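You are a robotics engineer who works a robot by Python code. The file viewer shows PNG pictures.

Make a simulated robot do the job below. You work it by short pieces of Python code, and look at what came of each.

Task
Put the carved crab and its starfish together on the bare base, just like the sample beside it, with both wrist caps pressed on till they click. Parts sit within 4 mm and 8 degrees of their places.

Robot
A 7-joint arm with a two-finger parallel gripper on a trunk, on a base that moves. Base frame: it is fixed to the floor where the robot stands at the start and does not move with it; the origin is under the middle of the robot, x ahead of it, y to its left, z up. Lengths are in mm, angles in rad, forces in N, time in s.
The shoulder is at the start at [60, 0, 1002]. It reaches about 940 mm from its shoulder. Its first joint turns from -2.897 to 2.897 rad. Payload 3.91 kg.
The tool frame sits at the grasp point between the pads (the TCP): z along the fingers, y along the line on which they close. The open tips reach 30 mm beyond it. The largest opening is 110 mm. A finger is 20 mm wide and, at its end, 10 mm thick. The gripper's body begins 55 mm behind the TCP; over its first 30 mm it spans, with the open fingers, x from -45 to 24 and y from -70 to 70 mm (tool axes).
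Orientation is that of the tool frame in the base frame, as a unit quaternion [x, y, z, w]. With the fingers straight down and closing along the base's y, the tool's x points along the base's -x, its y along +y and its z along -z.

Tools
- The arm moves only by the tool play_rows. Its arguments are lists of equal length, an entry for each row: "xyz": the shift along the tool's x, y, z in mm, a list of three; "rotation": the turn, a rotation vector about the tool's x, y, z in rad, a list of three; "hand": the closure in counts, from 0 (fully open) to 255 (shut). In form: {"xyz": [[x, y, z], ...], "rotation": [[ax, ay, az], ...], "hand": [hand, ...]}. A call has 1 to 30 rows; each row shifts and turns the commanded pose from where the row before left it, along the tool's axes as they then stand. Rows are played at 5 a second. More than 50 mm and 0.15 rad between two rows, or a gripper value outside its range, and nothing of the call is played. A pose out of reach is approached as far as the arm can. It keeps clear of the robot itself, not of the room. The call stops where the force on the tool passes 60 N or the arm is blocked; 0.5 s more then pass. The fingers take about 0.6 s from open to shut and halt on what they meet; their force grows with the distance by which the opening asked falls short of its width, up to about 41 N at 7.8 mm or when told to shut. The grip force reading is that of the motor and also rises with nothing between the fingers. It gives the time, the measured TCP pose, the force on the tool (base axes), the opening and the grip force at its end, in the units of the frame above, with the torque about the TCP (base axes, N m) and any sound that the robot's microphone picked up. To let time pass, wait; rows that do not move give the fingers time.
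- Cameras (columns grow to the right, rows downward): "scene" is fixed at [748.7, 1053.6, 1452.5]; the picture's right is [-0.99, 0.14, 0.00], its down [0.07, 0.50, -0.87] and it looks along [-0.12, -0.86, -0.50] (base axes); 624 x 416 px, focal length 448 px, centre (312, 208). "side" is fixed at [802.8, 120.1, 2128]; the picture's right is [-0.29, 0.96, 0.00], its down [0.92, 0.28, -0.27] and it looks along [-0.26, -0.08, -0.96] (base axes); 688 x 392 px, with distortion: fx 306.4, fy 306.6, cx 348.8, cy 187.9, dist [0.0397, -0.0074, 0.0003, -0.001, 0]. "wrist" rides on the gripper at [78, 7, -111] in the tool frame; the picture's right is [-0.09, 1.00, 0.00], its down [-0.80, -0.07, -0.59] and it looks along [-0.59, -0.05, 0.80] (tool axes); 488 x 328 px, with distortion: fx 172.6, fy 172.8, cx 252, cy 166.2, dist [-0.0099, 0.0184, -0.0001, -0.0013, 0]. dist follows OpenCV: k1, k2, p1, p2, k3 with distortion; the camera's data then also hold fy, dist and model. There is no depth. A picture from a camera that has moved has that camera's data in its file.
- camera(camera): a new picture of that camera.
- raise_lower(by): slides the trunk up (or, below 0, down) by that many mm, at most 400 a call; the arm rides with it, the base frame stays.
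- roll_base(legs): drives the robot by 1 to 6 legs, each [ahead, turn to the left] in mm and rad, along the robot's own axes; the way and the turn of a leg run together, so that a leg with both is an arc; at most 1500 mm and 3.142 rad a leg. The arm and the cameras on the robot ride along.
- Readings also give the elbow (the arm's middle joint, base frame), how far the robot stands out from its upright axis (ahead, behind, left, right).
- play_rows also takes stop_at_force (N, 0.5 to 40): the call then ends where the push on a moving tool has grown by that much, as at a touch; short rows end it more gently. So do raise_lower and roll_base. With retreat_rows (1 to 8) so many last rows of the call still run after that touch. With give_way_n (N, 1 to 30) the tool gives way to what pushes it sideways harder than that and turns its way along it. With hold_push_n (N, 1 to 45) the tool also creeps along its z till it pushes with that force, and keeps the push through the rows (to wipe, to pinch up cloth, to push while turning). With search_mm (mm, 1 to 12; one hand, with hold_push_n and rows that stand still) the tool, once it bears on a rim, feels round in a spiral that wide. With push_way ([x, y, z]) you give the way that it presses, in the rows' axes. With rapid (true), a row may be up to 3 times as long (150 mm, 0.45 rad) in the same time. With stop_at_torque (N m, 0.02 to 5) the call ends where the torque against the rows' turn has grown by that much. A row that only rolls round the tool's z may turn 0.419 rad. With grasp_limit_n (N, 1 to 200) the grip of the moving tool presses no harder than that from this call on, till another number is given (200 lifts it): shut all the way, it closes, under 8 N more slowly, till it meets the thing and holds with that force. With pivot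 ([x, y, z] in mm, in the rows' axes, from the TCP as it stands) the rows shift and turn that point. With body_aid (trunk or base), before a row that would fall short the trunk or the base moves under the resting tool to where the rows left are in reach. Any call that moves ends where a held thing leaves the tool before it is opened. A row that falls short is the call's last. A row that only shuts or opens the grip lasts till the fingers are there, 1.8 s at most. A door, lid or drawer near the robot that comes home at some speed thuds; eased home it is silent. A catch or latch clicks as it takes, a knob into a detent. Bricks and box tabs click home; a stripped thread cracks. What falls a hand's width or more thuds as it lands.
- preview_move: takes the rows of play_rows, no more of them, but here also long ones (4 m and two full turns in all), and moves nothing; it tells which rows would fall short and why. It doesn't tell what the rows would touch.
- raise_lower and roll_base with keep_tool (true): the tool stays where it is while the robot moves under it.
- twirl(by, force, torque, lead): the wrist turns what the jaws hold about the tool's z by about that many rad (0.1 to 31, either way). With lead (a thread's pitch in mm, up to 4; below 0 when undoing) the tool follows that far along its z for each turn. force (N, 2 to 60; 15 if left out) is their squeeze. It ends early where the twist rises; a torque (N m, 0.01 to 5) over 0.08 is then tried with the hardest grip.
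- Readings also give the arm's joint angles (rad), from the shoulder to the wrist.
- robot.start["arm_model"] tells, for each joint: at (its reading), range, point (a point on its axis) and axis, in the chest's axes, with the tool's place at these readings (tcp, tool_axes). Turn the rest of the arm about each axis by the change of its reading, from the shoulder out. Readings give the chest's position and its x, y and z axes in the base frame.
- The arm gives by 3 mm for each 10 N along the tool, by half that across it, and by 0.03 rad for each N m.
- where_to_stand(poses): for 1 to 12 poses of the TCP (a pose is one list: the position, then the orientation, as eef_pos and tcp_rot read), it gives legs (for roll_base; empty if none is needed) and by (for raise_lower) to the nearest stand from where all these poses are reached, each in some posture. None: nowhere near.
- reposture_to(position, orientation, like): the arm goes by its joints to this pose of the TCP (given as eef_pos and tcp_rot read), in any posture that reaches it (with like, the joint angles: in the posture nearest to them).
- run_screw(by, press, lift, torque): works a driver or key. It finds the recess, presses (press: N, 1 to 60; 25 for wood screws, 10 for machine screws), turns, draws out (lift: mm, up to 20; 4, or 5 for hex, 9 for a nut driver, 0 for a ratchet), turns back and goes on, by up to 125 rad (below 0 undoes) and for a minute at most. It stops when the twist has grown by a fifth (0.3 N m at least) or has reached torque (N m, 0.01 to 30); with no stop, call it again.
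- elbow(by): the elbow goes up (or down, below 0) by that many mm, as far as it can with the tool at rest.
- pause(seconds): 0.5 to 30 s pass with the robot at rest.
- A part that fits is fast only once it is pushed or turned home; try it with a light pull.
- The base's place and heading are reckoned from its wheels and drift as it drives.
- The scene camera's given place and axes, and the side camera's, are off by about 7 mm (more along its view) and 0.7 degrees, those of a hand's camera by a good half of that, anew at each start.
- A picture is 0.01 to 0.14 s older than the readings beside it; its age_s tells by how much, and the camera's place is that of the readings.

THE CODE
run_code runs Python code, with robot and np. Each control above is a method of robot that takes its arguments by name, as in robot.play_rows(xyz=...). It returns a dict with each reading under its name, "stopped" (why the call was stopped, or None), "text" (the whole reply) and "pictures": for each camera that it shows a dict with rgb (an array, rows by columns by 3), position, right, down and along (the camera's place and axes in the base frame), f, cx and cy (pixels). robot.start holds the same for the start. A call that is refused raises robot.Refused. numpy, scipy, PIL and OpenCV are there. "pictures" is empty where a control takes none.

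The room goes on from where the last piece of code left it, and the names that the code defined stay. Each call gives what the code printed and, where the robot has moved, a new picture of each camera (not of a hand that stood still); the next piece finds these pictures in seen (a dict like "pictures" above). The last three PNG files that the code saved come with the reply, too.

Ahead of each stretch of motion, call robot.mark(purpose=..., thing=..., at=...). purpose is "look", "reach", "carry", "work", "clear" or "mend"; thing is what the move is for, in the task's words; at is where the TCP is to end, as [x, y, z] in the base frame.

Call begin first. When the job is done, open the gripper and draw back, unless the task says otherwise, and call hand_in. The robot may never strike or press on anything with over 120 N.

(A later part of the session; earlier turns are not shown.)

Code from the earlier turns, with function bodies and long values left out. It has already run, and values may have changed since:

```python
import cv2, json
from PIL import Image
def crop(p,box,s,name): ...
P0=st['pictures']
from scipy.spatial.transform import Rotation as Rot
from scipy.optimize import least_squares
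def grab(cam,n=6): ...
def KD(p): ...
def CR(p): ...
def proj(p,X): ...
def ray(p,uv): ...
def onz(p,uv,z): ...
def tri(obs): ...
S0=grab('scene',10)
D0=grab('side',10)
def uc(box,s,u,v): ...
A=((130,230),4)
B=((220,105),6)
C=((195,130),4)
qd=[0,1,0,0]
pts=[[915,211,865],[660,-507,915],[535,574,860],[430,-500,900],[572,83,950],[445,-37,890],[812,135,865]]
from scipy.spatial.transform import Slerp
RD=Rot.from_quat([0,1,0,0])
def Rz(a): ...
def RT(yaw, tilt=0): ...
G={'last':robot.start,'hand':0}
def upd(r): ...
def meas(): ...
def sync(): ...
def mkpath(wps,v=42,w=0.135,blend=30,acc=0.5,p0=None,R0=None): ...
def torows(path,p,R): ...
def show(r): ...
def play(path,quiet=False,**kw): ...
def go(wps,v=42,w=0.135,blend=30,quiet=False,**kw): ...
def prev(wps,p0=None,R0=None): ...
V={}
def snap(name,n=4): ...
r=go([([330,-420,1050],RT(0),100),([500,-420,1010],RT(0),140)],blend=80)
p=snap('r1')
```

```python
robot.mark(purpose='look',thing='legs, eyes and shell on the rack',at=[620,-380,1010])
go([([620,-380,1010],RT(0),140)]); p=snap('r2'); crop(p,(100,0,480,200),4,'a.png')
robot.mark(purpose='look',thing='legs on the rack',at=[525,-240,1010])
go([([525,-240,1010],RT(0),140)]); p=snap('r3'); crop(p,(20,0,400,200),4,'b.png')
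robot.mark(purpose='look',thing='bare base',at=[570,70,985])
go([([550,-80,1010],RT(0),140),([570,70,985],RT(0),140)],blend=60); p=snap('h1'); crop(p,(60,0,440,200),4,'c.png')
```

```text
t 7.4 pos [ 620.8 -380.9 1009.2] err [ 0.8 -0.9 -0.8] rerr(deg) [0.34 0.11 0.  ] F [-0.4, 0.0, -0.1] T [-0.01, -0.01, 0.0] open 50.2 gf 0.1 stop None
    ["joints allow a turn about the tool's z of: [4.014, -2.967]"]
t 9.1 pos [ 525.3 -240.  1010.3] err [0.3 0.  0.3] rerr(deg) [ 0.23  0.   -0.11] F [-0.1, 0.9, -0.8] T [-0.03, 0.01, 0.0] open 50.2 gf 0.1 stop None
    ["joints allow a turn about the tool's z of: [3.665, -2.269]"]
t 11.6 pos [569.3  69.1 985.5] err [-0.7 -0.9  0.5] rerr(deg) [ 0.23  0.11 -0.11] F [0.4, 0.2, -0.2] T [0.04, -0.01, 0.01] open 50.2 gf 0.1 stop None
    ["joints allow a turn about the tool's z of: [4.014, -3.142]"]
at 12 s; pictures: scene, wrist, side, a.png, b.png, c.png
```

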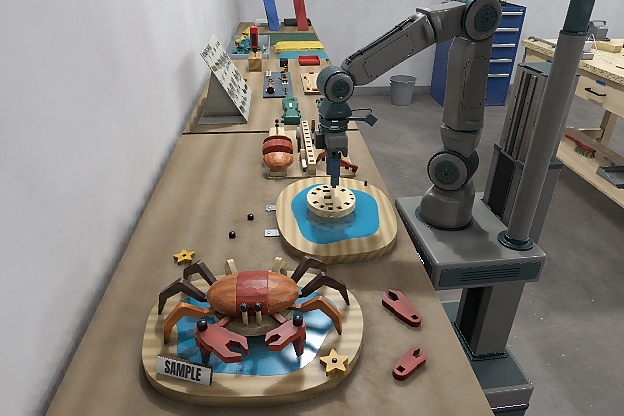

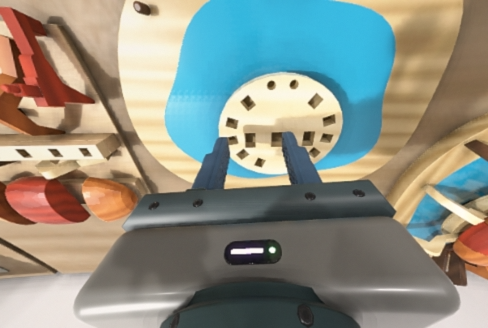

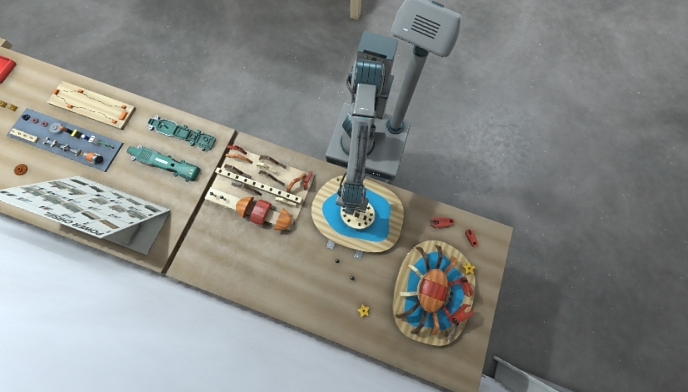

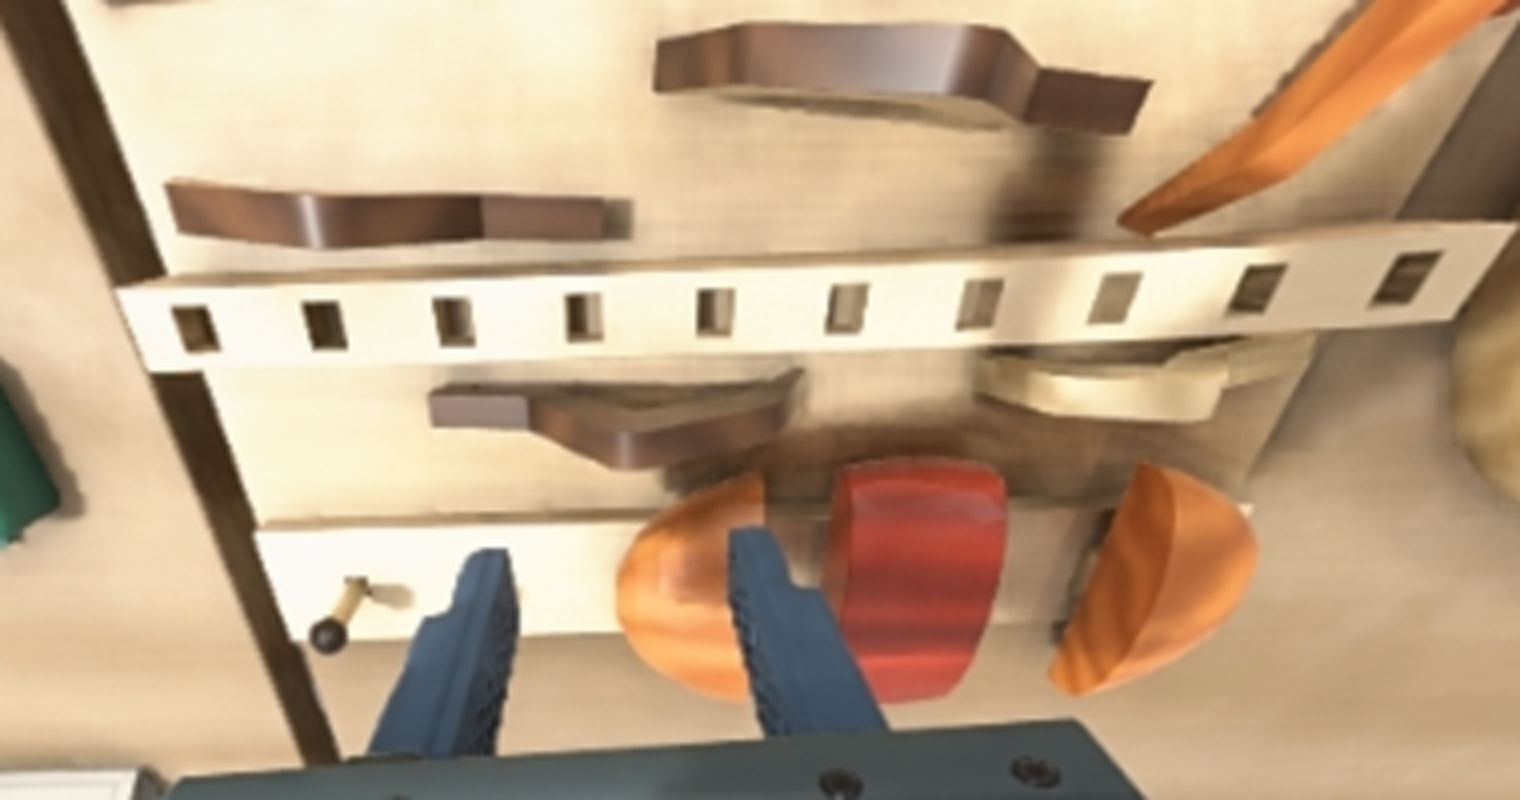

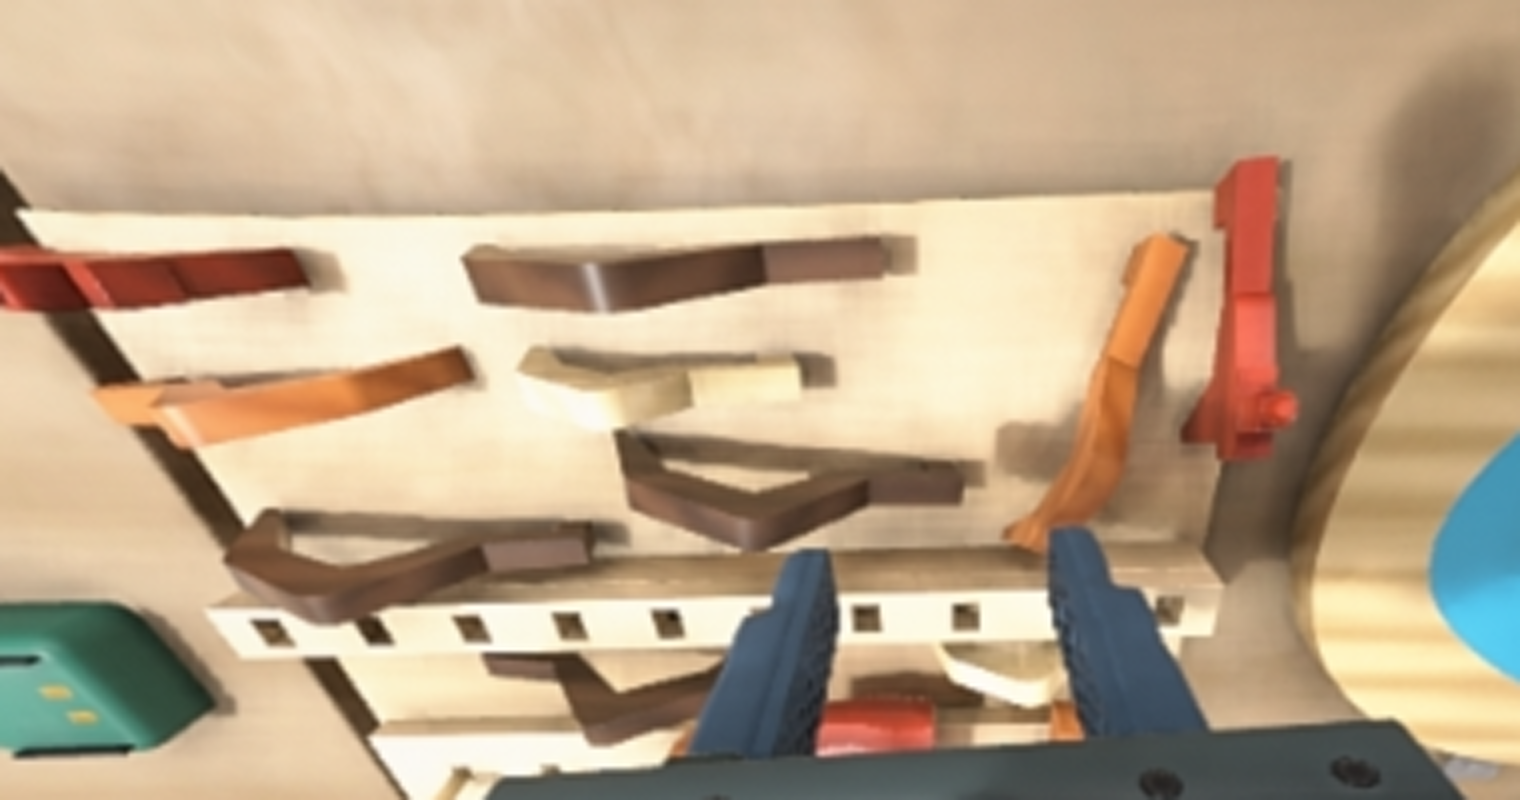

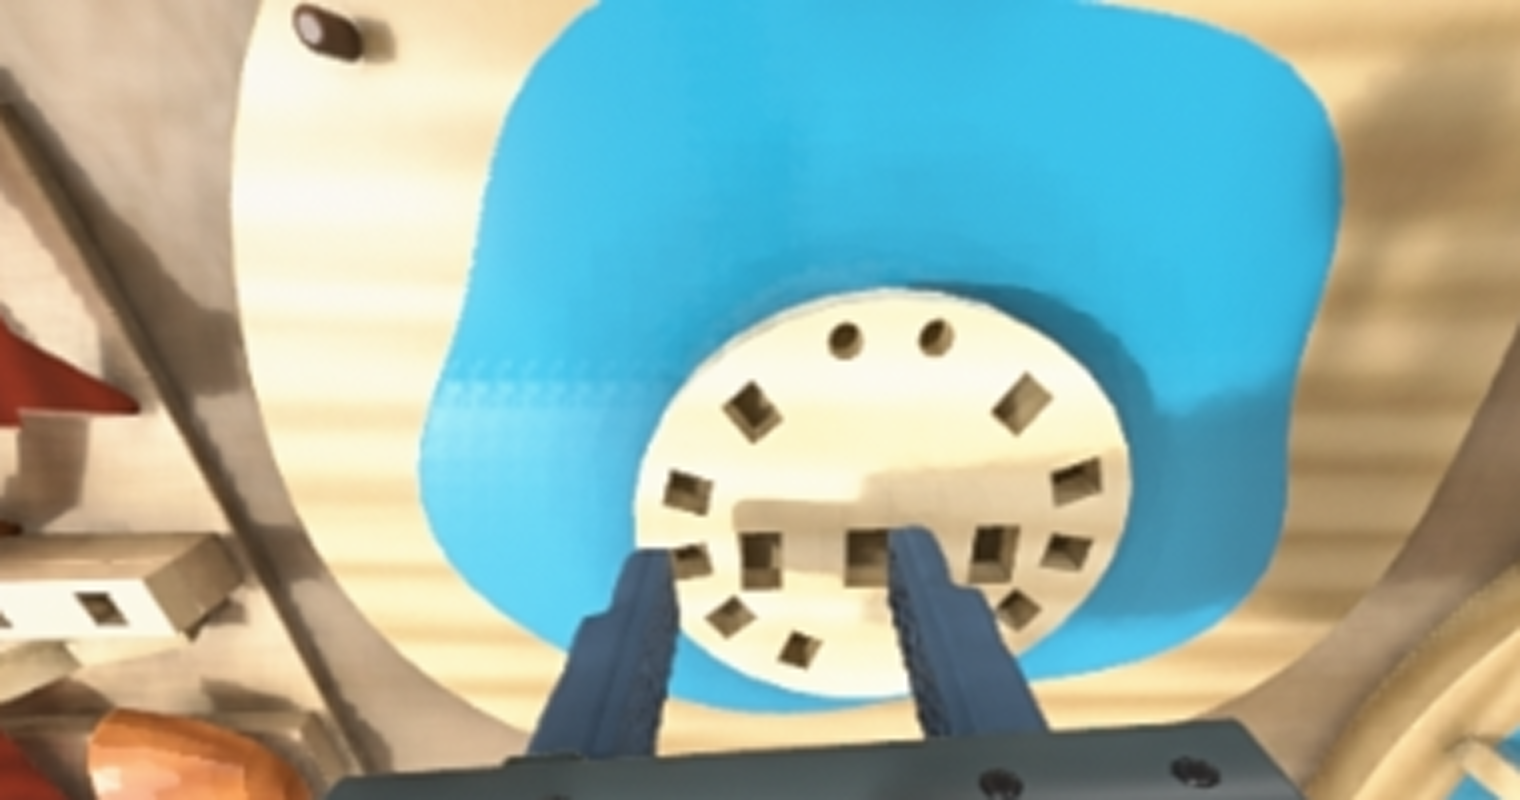

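```python
crop(V['h1'],(180,120,330,200),10,'a.png')
crop(P0['wrist'],(140,120,380,200),6,'b.png')
crop(V['h1'],(0,0,130,230),5,'c.png')
for k,p in V.items():
    Rc=CR(p); print(k,p['position'],p['tR'].inv().apply(p['position']-p['tp']),(p['tR'].inv().as_matrix()@Rc.T).T.round(4).tolist())
```

```text
r1 [ 422.5 -414.2 1120.3] [  78.73    5.81 -110.31] [[-0.0873, 0.9962, 0.0017], [-0.8004, -0.0691, -0.5954], [-0.593, -0.0533, 0.8034]]
r2 [ 543.9 -373.  1121.7] [  77.12    8.57 -112.3 ] [[-0.0901, 0.9959, 0.0022], [-0.8009, -0.0712, -0.5945], [-0.5919, -0.0553, 0.8041]]
r3 [ 447.3 -231.8 1121.2] [  78.02    8.49 -110.87] [[-0.0879, 0.9961, 0.002], [-0.8023, -0.0696, -0.5929], [-0.5904, -0.0537, 0.8053]]
h1 [ 492.5   77.1 1098.6] [  77.04    8.3  -112.91] [[-0.0866, 0.9962, 0.0022], [-0.8008, -0.0683, -0.5951], [-0.5927, -0.0533, 0.8037]]
at 12 s; pictures: a.png, b.png, c.png
```

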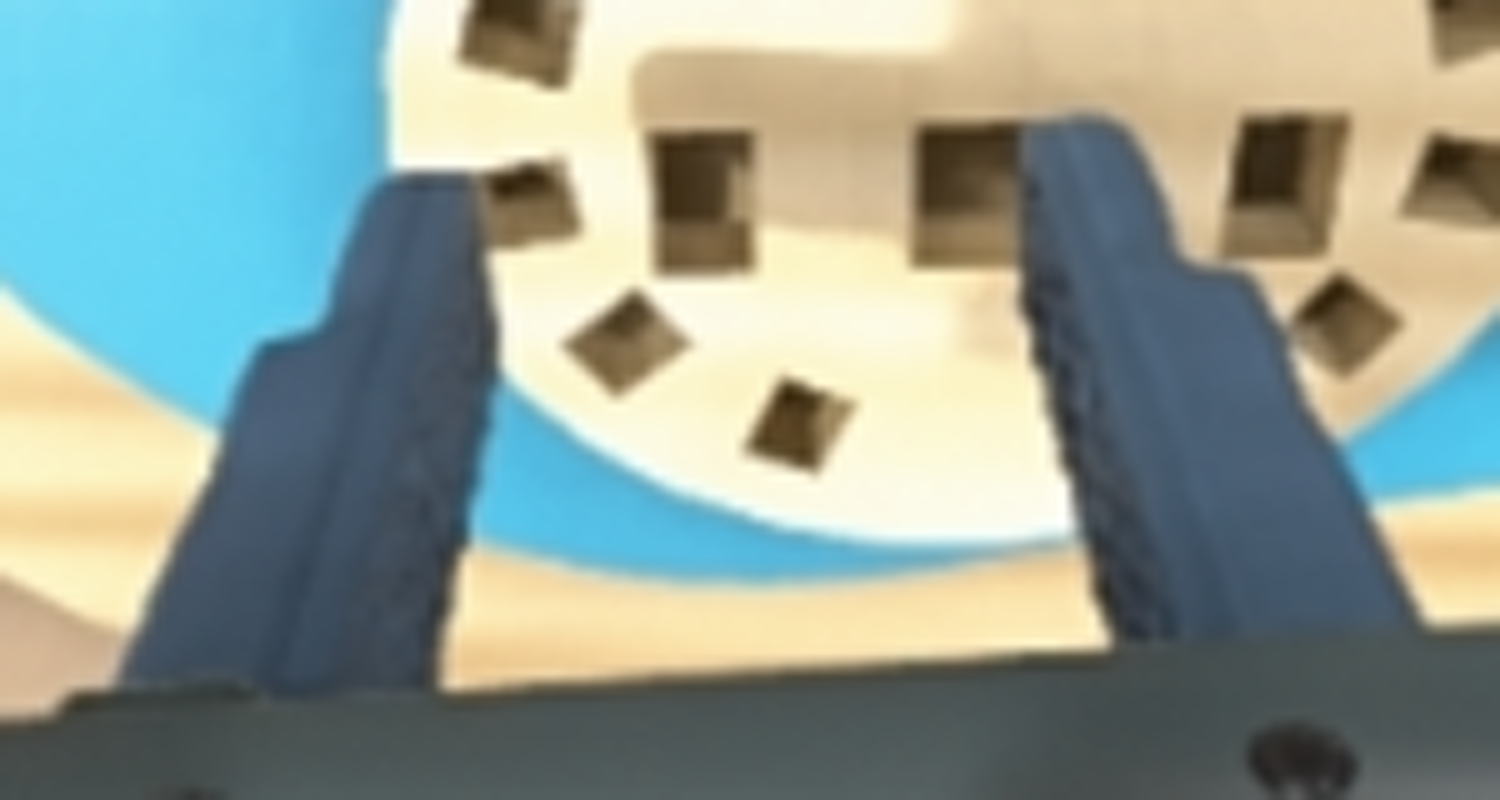

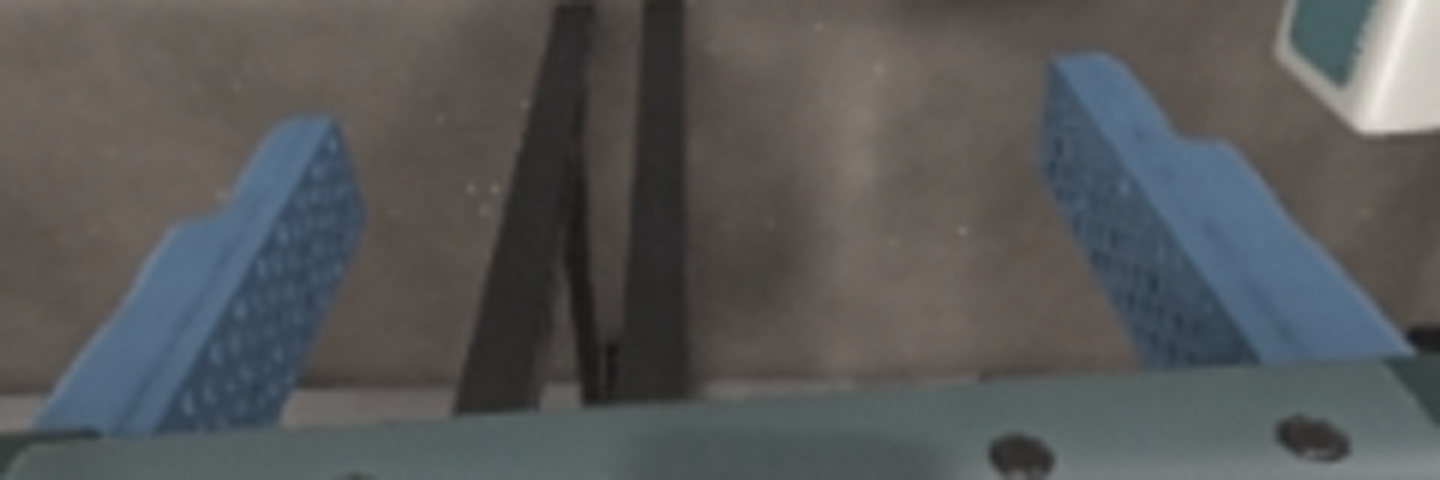

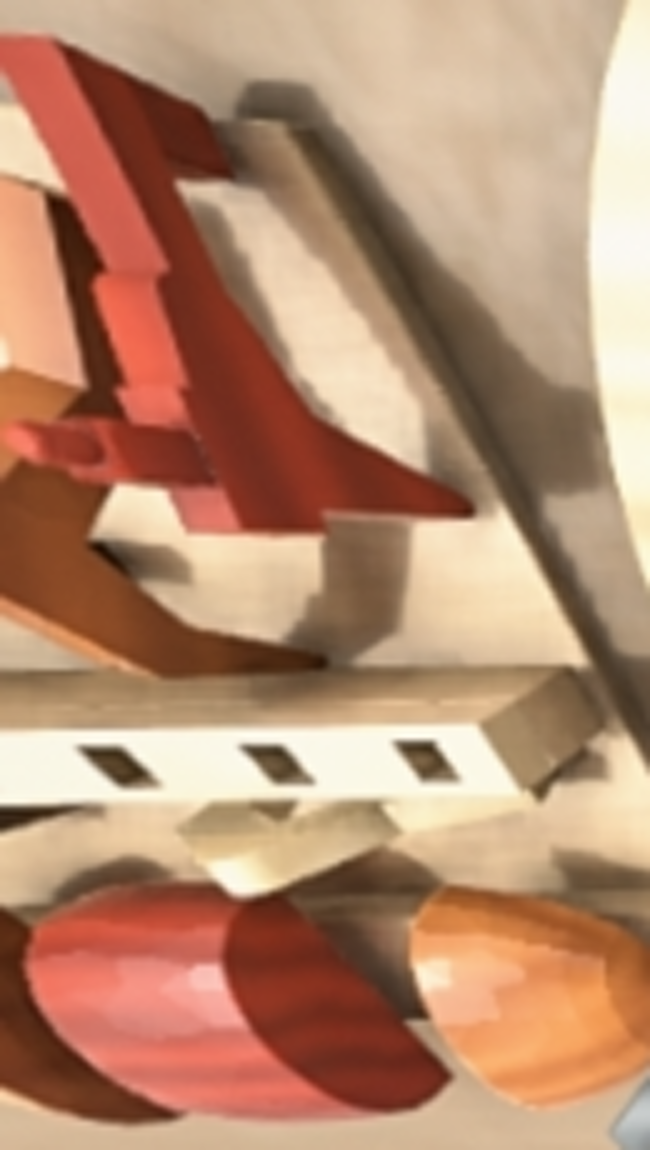

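```python
AM=robot.start['arm_model']
def fk(q,chest=None,allp=False):
    R=np.eye(3);t=np.zeros(3);pts=[]
    for i in range(7):
        a=np.array(AM['axis'][i]);a=a/np.linalg.norm(a);p=np.array(AM['point'][i])
        pts.append(R@p+t)
        Ri=Rot.from_rotvec(a*(q[i]-AM['at'][i])).as_matrix()
        t=t+R@(p-Ri@p);R=R@Ri
    P=R@np.array(AM['tcp'])+t; Rt=R@np.array(AM['tool_axes']).T
    c=np.array([163.,0.6,942.5]) if chest is None else chest; Rc=Rz(0.103).as_matrix()
    if allp: return Rc@P+c,Rot.from_matrix(Rc@Rt),np.array(pts)@Rc.T+c
    return Rc@P+c,Rot.from_matrix(Rc@Rt)
for k,p in V.items():
    P,R=fk(p['q']); print(k,P-p['cp'],np.degrees((R*p['cR'].inv()).as_rotvec()),p['tp']-p['cp'],np.degrees((p['tR']*p['cR'].inv()).as_rotvec()))
for i in range(3):
    r=robot.camera(camera='wrist'); p=r['pictures']['wrist']; print(p['position'],p['along'].tolist(),p['age_s'])
print(r.keys())
p=P0['wrist']; R=Rot.from_quat(robot.start['tcp_rot']); print(R.inv().apply(p['position']-np.array(robot.start['eef_pos'])),(R.inv().as_matrix()@CR(p).T).T.round(4).tolist())
```

```text
r1 [ 2.4   2.63 -0.29] [0.2  0.08 0.23] [ 1.   0.5 -0.2] [ 0.34  0.11 -0.11]
r2 [1.65 2.4  0.5 ] [0.06 0.09 0.24] [ 0.8 -0.9 -0.8] [0.34 0.11 0.  ]
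r3 [0.39 2.56 0.32] [ 0.16 -0.04  0.1 ] [0.3 0.  0.3] [ 0.23  0.   -0.11]
h1 [-0.65  1.77  1.96] [0.08 0.06 0.2 ] [-0.7 -0.9  0.5] [ 0.23  0.11 -0.11]
[ 492.5   77.1 1098.6] [0.591, -0.0512, -0.8051] 0.073
[ 492.5   77.1 1098.6] [0.591, -0.0512, -0.8051] 0.073
[ 492.5   77.1 1098.6] [0.591, -0.0512, -0.8051] 0.073
dict_keys(['stopped', 'text', 'taken', 'pictures'])
[  76.32    7.7  -111.55] [[-0.0875, 0.9962, -0.0012], [-0.801, -0.0711, -0.5945], [-0.5923, -0.051, 0.8041]]
at 12 s; pictures: none, as the robot has not moved
```

```python
Mn_t=np.array([77.6,7.5,-111.4])
u,s_,vt=np.linalg.svd(np.array([[-0.0879,0.9961,0.001],[-0.8011,-0.0702,-0.5944],[-0.5921,-0.0531,0.8041]])); Mn_R=u@vt  # rows: cam axes in tool
V['scene']=S0; V['side']=D0
def toolnom(p):
    Rc=Rot.from_matrix(CR(p).T@Mn_R); pc=p['position']-p['tR'].apply(Mn_t)
    R=Rot.from_quat([Rc.as_quat(),p['tR'].as_quat()]).mean()
    return (pc+p['tp']*1.3+p['cp']*1.0)/3.3,R
for k,p in V.items():
    if 'tp' in p: p['np'],p['nR']=toolnom(p)
CAL={'mount':np.zeros(6)}
def tooltrue(name,cal=None):
    cal=CAL if cal is None else cal; p=V[name]; d=cal.get(name,np.zeros(6))
    return p['np']+d[:3],Rot.from_rotvec(np.radians(d[3:]))*p['nR']
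def mkcam(p,pos,Rm):
    q={k:p[k] for k in ('f','cx','cy','fy','dist','rgb') if k in p}; q['position']=pos; q['right'],q['down'],q['along']=Rm; return q
def toolcam(cal=None,p=None):
    m=(CAL if cal is None else cal)['mount']
    return mkcam(V['h1'] if p is None else p,Mn_t+m[:3],Mn_R@Rot.from_rotvec(np.radians(m[3:])).as_matrix().T)
def cam(name,cal=None):
    cal=CAL if cal is None else cal; p=V[name]
    if 'tp' in p:
        t,R=tooltrue(name,cal); c=toolcam(cal,p)
        return mkcam(p,t+R.apply(c['position']),CR(c)@R.as_matrix().T)
    d=cal.get(p.get('base',name),np.zeros(6))
    return mkcam(p,p['position']+d[:3],CR(p)@Rot.from_rotvec(np.radians(d[3:])).as_matrix().T)
def centroid(name,uv,rad=9,fr=0.8,s=8):
    im=V[name]['rgb'].astype(np.float32).mean(2)
    n=int(2*rad*s)+1; g=np.linspace(-rad,rad,n).astype(np.float32)
    X,Y=np.meshgrid(g+np.float32(uv[0]),g+np.float32(uv[1]))
    c=cv2.remap(im,X,Y,cv2.INTER_CUBIC,borderMode=cv2.BORDER_REPLICATE)
    hi=np.percentile(c,75); lo=np.percentile(c[n//2-s*2:n//2+s*2,n//2-s*2:n//2+s*2],60)
    m=(c<lo+(hi-lo)*0.6).astype(np.uint8); k,l=cv2.connectedComponents(m); 
    if l[n//2,n//2]==0: return np.array(uv,float)
    mm=l==l[n//2,n//2]
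    return np.array([X[mm].mean(),Y[mm].mean()],float)
OB=[]
def add(view,box,s,d,auto=True,sig=0.35,rad=9):
    for k,(u,v) in d.items():
        uv=uc(box,s,u,v)
        if auto:
            c=centroid(view,uv,rad)
            if np.linalg.norm(c-uv)>1.0: print('far',view,k,c-uv)
            else: uv=c
        OB.append((view,k,uv,sig))
add('r2',(100,0),4,{'b9':(196,329),'b8':(324,325),'b7':(454,321),'b6':(584,317),'b5':(715,312),'b4':(847,308),'b3':(980,303),'b2':(1115,298),'b1':(1256,289),'b0':(1405,279)})
add('r1',(60,0),4,{'b7':(782,648),'b4':(1076,641),'b3':(1176,638),'b2':(1276,636),'b1':(1378,633),'b0':(1484,630)},rad=6)
add('r3',(20,0),4,{'b9':(272,632),'b7':(471,628),'b6':(569,626),'b5':(667,623),'b3':(866,618),'b2':(965,616),'b0':(1168,611)},rad=6)
add('h1',(0,0),5,{'b0':(427,761),'b1':(277,764),'b2':(120,766)},rad=9)
add('side',(200,135),10,dict(zip(['b%d'%i for i in range(9,-1,-1)],[(202,360),(287,391),(371,422),(455,453),(541,484),(625,514),(710,545),(795,575),(881,607),(966,637)])),auto=False,sig=.3)
add('scene',(250,110),10,dict(zip(['b%d'%i for i in range(9,-1,-1)],[(546,123),(553,157),(560,194),(567,233),(574,274),(582,317),(590,363),(600,410),(609,458),(619,510)])),auto=False,sig=.3)
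add('h1',(60,0),4,{'eL':(845,340),'eR':(936,337),'L0':(752,410),'R0':(1022,403),'L1':(688,492),'R1':(1076,479),'R2':(1067,550),'L3':(730,616),'R3':(1018,608),'L4':(800,650),'sL':(761,559),'sR':(995,553)},rad=9)
add('h1',(60,0),4,{'pin':(311,27)},auto=False,sig=.7)
crop(S0,(300,175,375,222),16,'a.png'); crop(D0,(330,172,385,236),16,'b.png')
```

```text
far r2 b3 [2.27 0.95]
far r3 b0 [-1.47  0.42]
far h1 R3 [-2.84  1.72]
at 12 s; pictures: a.png, b.png
```

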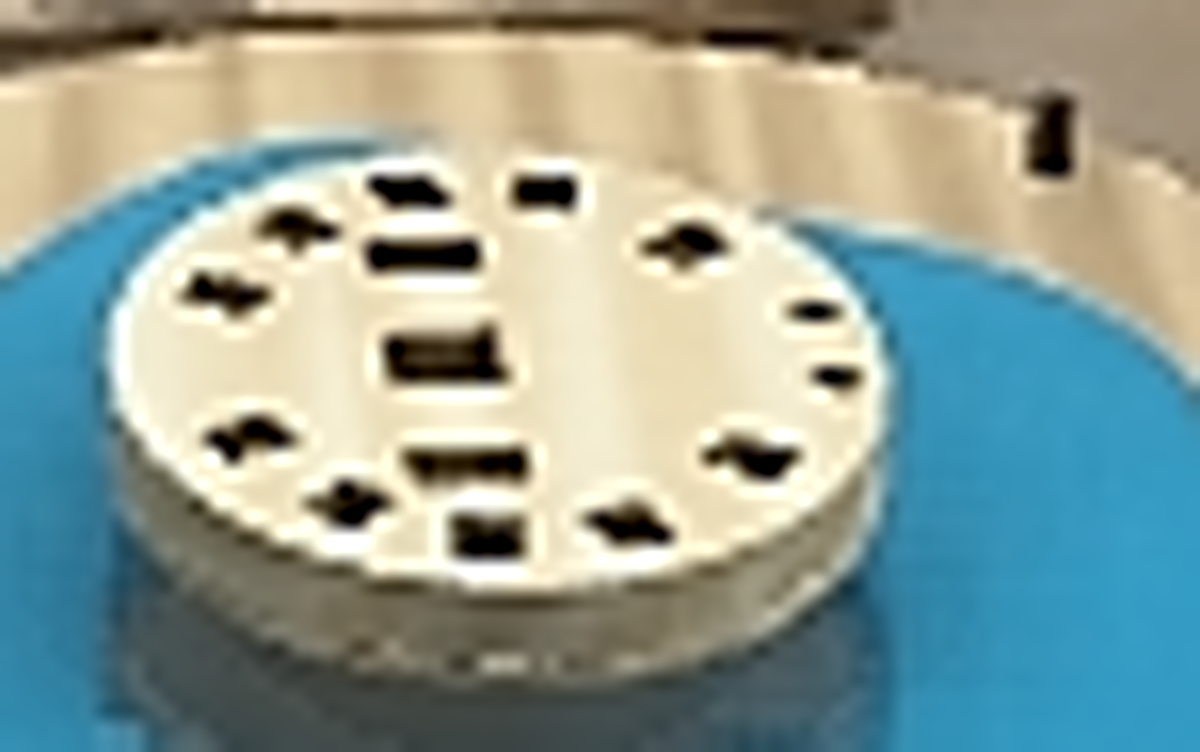

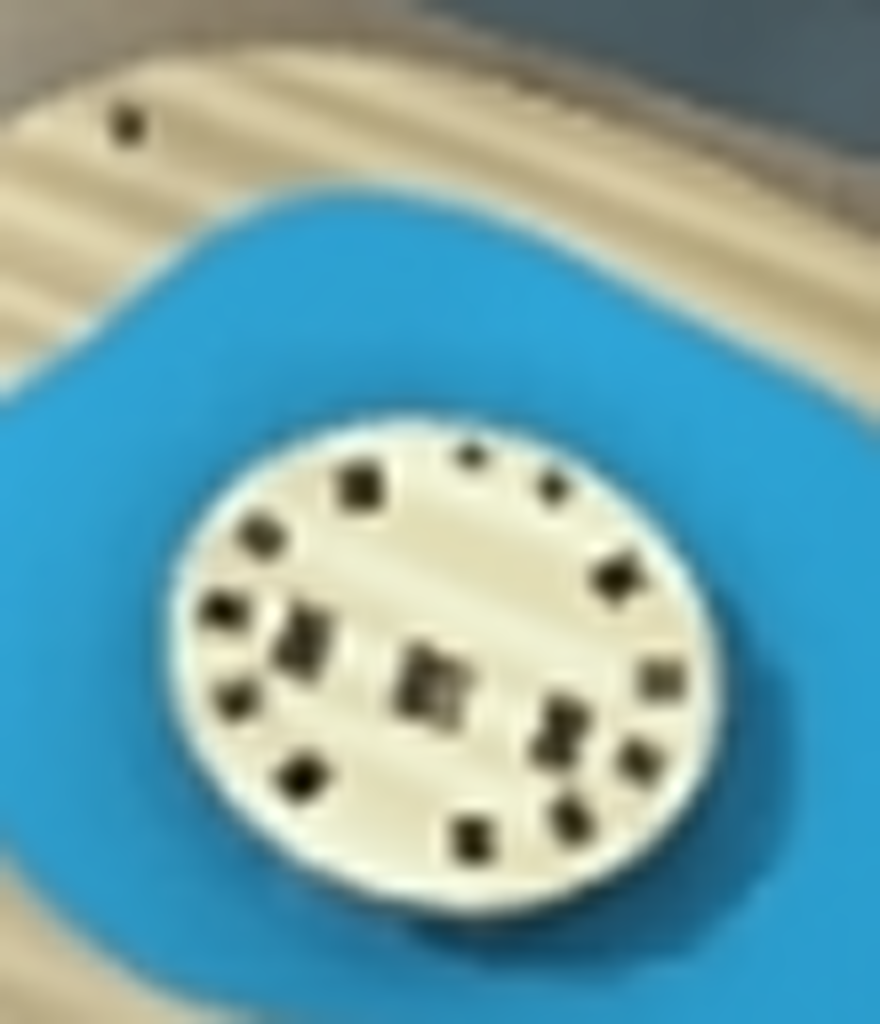

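```python
add('scene',(300,175),16,{'eL':(815,311),'eR':(837,377),'L0':(686,245),'R0':(752,457),'L1':(545,191),'R1':(629,523),'L2':(408,190),'R2':(488,536),'L3':(297,227),'R3':(348,504),'L4':(225,293),'R4':(249,437),'sL':(424,255),'sC':(445,357),'sR':(467,464),'pin':(1051,100)},auto=False,sig=.3)
add('side',(330,172),16,{'eL':(471,456),'eR':(552,487),'L0':(360,486),'R0':(616,577),'L1':(261,537),'R1':(661,680),'L2':(224,610),'R2':(640,763),'L3':(236,701),'R3':(572,820),'L4':(302,777),'R4':(473,840),'sL':(303,643),'sC':(431,687),'sR':(561,734)},auto=False,sig=.3)
for n,a,b in [('cap1',uc(*B,183,670),uc(*C,569,523)),('cap2',uc(*B,73,776),uc(*C,629,592)),('star',uc(*A,217,101),uc(*C,674,723)),
  ('sstar',uc(*A,818,515),uc(*C,1096,553)),('scapL',uc(*A,672,352),uc(*C,1077,598)),('scapR',uc(*A,288,372),uc(*C,1038,763)),('claw1h',uc(*A,1138,347),uc(*C,1026,364)),('claw2h',uc(*A,1082,555),uc(*C,1119,453)),('br1',uc(*B,295,617),uc(*C,542,461)),('br2',uc(*B,295,766),uc(*C,651,504)),('eye1',uc((250,110),10,269,110),uc((200,135),10,115,583))]:
    OB.append(('scene',n,a,.5)); OB.append(('side',n,b,.5))
add('r2',(100,0),4,{'eye1':(328,636),'barA':(117,290),'barB':(150,372),'barC':(1516,223),'barD':(1455,316)},auto=False,sig=.5)
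add('r3',(20,0),4,{'barA':(206,609),'barB':(242,659),'barC':(1224,584),'barD':(1214,634),'bdA':(17,210)},auto=False,sig=.5)
add('r1',(60,0),4,{'barA':(535,628),'bdA':(470,263)},auto=False,sig=.5)
add('h1',(0,0),5,{'barC':(480,723),'barD':(527,792)},auto=False,sig=.5)
FO=[([10,-25.1,30],(227.0,136.7)),([10,25.1,30],(281.5,131.7)),([-10,-25.1,30],(229.5,155)),([-10,25.1,30],(281.3,150.5)),
    ([10,-55.15,30],(195.4,139.1)),([-10,-55.15,30],(200.7,155.4)),([10,55.15,30],(314.6,129.3)),([-10,55.15,30],(312.6,146.3))]
PT={}
HUBN=['eL','eR','sL','sR','sC']+[a+str(i) for a in 'LR' for i in range(5)]
def BA(verbose=True,fsig=0.7):
    from collections import Counter
    cnt=Counter(o[1] for o in OB); names=sorted(k for k in cnt if cnt[k]>=2)
    views=sorted(set(V[o[0]].get('base',o[0]) for o in OB)); keys=['mount']+views
    for n in names:
        if n not in PT: PT[n]=tri([(cam(o[0]),o[2]) for o in OB if o[1]==n])[0]
    x0=np.r_[np.concatenate([CAL.get(k,np.zeros(6)) for k in keys]),np.concatenate([PT[n] for n in names])]
    byv={}
    for o in OB:
        if o[1] in names: byv.setdefault(o[0],[]).append(o)
    ni={n:i for i,n in enumerate(names)}
    def un(x): return {k:x[6*i:6*i+6] for i,k in enumerate(keys)},x[6*len(keys):].reshape(-1,3)
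    def res(x,det=False):
        cal,X=un(x); out=[];D={}
        for v,os_ in byv.items():
            e=proj(cam(v,cal),X[[ni[o[1]] for o in os_]])-np.array([o[2] for o in os_]); D[v]=e
            out.append((e/np.array([o[3] for o in os_])[:,None]).ravel())
        e=proj(toolcam(cal),[f[0] for f in FO])-np.array([f[1] for f in FO]); D['fing']=e; out.append(e.ravel()/fsig)
        for k in keys:
            sg=[2.5]*3+[.35]*3 if k=='mount' else ([6]*3+[.6]*3 if k in('scene','side') else [.45]*3+[.1]*3)
            out.append(cal[k]/np.array(sg))
        for grp in (HUBN,[n for n in names if n[0]=='b' and n[1] in '0123456789a']):
            z=X[[ni[n] for n in grp if n in ni],2]; out.append((z-z.mean())/0.1)
        return D if det else np.concatenate(out)
    s=least_squares(res,x0,loss='soft_l1',f_scale=2.0,x_scale='jac')
    cal,X=un(s.x); CAL.update(cal); PT.update(dict(zip(names,X)))
    if verbose:
        cov=np.linalg.pinv(s.jac.T@s.jac); sd=np.sqrt(np.diag(cov))
        for i,k in enumerate(keys): print(k,cal[k],'+-',sd[6*i:6*i+6] if k=='mount' else '')
        for v,e in res(s.x,True).items(): print(v,'rms %.2f'%np.sqrt((e**2).mean()),end='; ')
        print(); print(res(s.x,True)['fing'].round(1).tolist())
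BA()
for n,x in PT.items(): print(n,x)
```

```text
mount [ 2.03 -1.92 -3.48  0.3   0.17  0.15] +- [0.76 0.39 0.86 0.09 0.24 0.09]
h1 [-0.15  0.1  -0.18  0.03  0.01 -0.01] +- 
r1 [ 0.14  0.05 -0.12 -0.03 -0.    0.03] +- 
r2 [-0.18 -0.08  0.14  0.01  0.03 -0.03] +- 
r3 [ 0.14 -0.06  0.17 -0.04 -0.02  0.02] +- 
scene [ 8.62 -4.37 -1.6   0.28  0.02  0.06] +- 
side [ 1.35  2.45  0.35  0.56 -0.57 -0.  ] +- 
r2 rms 0.14; r1 rms 0.22; r3 rms 0.15; h1 rms 0.13; side rms 0.10; scene rms 0.09; fing rms 0.68; 
[[-0.2, -0.6], [-0.2, 0.0], [0.8, -0.7], [-0.1, 0.1], [-0.4, -0.5], [-0.0, 1.1], [0.3, -0.3], [-0.2, 2.0]]
L0 [541.8   65.19 918.46]
L1 [561.6   45.11 918.47]
L2 [582.72  41.72 918.47]
L3 [602.83  51.69 918.47]
L4 [617.1   72.18 918.47]
R0 [545.89 134.02 918.47]
R1 [567.93 151.62 918.47]
R2 [589.26 152.24 918.47]
R3 [607.8  140.48 918.47]
R4 [619.74 117.84 918.47]
b0 [ 590.54 -158.16  902.37]
b1 [ 588.41 -196.11  902.36]
b2 [ 586.18 -234.34  902.35]
b3 [ 583.74 -272.05  902.34]
b4 [ 581.65 -310.31  902.34]
b5 [ 579.15 -348.29  902.34]
b6 [ 577.04 -386.53  902.34]
b7 [ 574.68 -424.45  902.34]
b8 [ 572.11 -462.33  902.34]
b9 [ 569.77 -500.28  902.33]
barA [ 558.08 -517.77  902.33]
barB [ 580.27 -519.56  902.34]
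barC [ 581.56 -138.7   902.3 ]
barD [ 602.63 -138.86  902.33]
bdA [ 439.27 -515.77  863.06]
br1 [728.55  28.4  859.97]
br2 [735.76 146.69 859.83]
cap1 [778.17  73.16 863.89]
cap2 [822.99 149.56 864.8 ]
claw1h [489.4  476.82 870.32]
claw2h [550.01 584.99 869.3 ]
eL [526.74  89.58 918.46]
eR [528.1  111.49 918.47]
eye1 [ 670.67 -490.5   915.22]
pin [459.06 -23.73 893.46]
sC [586.18  97.1  918.47]
sL [583.88  63.27 918.46]
sR [588.22 131.03 918.47]
scapL [708.24 539.98 956.61]
scapR [853.91 532.53 958.44]
sstar [655.47 572.07 894.13]
star [924.87 224.82 868.63]
at 12 s; pictures: none, as the robot has not moved
```

```python
def rect(c,o,ex,ey,xr,yr,s=8,grid=10,gamma=1.0,lab=True):
    # picture of plane o+a*ex+b*ey; a to the right, b upward
    if isinstance(c,str): c=cam(c)
    a=np.arange(xr[0],xr[1],1/s); b=np.arange(yr[1],yr[0],-1/s)
    Aa,Bb=np.meshgrid(a,b); X=np.array(o,float)+Aa[...,None]*np.array(ex,float)+Bb[...,None]*np.array(ey,float)
    uv=proj(c,X.reshape(-1,3)).reshape(len(b),len(a),2).astype(np.float32)
    im=cv2.remap(c['rgb'],uv[...,0],uv[...,1],cv2.INTER_CUBIC)
    if gamma!=1: im=(255*(im/255.)**gamma).astype(np.uint8)
    im=np.ascontiguousarray(im)
    if grid:
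        for x in np.arange(np.ceil(xr[0]/grid)*grid,xr[1],grid):
            for y in np.arange(np.ceil(yr[0]/grid)*grid,yr[1],grid):
                cv2.drawMarker(im,(int(round((x-xr[0])*s)),int(round((yr[1]-y)*s))),(0,200,0),cv2.MARKER_CROSS,5,1)
            if lab: cv2.putText(im,'%g'%x,(int((x-xr[0])*s)-10,12),0,0.4,(0,0,255),1)
        if lab:
            for y in np.arange(np.ceil(yr[0]/grid)*grid,yr[1],grid): cv2.putText(im,'%g'%y,(0,int((yr[1]-y)*s)+4),0,0.4,(0,0,255),1)
    return im
def save(im,n): Image.fromarray(im).save(n)
# hub frame
Lp=np.array([PT[n][:2] for n in ['eL','sL','L0','L1','L2','L3','L4']]);Rp=np.array([PT[n][:2] for n in ['eR','sR','R0','R1','R2','R3','R4']])
d=(Rp-Lp).sum(0); hy=np.r_[d/np.linalg.norm(d),0]; hx=np.array([hy[1],-hy[0],0]); hyaw=np.degrees(np.arctan2(hx[1],hx[0]))
mid=(Lp+Rp)/2; ho=np.r_[PT['sC'][:2],918.47]; ho=ho+hy*np.mean((mid-ho[:2])@hy[:2])
print(hyaw,ho)
for n in HUBN: print(n,((PT[n]-ho)@hx).round(2),((PT[n]-ho)@hy).round(2))
save(rect('h1',ho,hy,-hx,(-75,75),(-55,75),s=9),'a.png')
crop(V['r1'],(150,50,400,175),6,'b.png'); crop(V['r3'],(60,45,310,170),6,'c.png')
```

```text
-3.3962736477365856 [586.18  97.07 918.47]
eL -58.88 -11.0
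eR -58.83 10.95
sL -0.29 -33.88
sR 0.03 34.02
sC -0.0 0.03
L0 -42.41 -34.46
L1 -21.45 -53.32
L2 -0.17 -55.46
L3 19.31 -44.31
L4 32.34 -23.01
R0 -42.4 34.5
R1 -21.45 53.37
R2 -0.19 55.26
R3 19.02 44.61
R4 32.28 22.72
at 12 s; pictures: a.png, b.png, c.png
```

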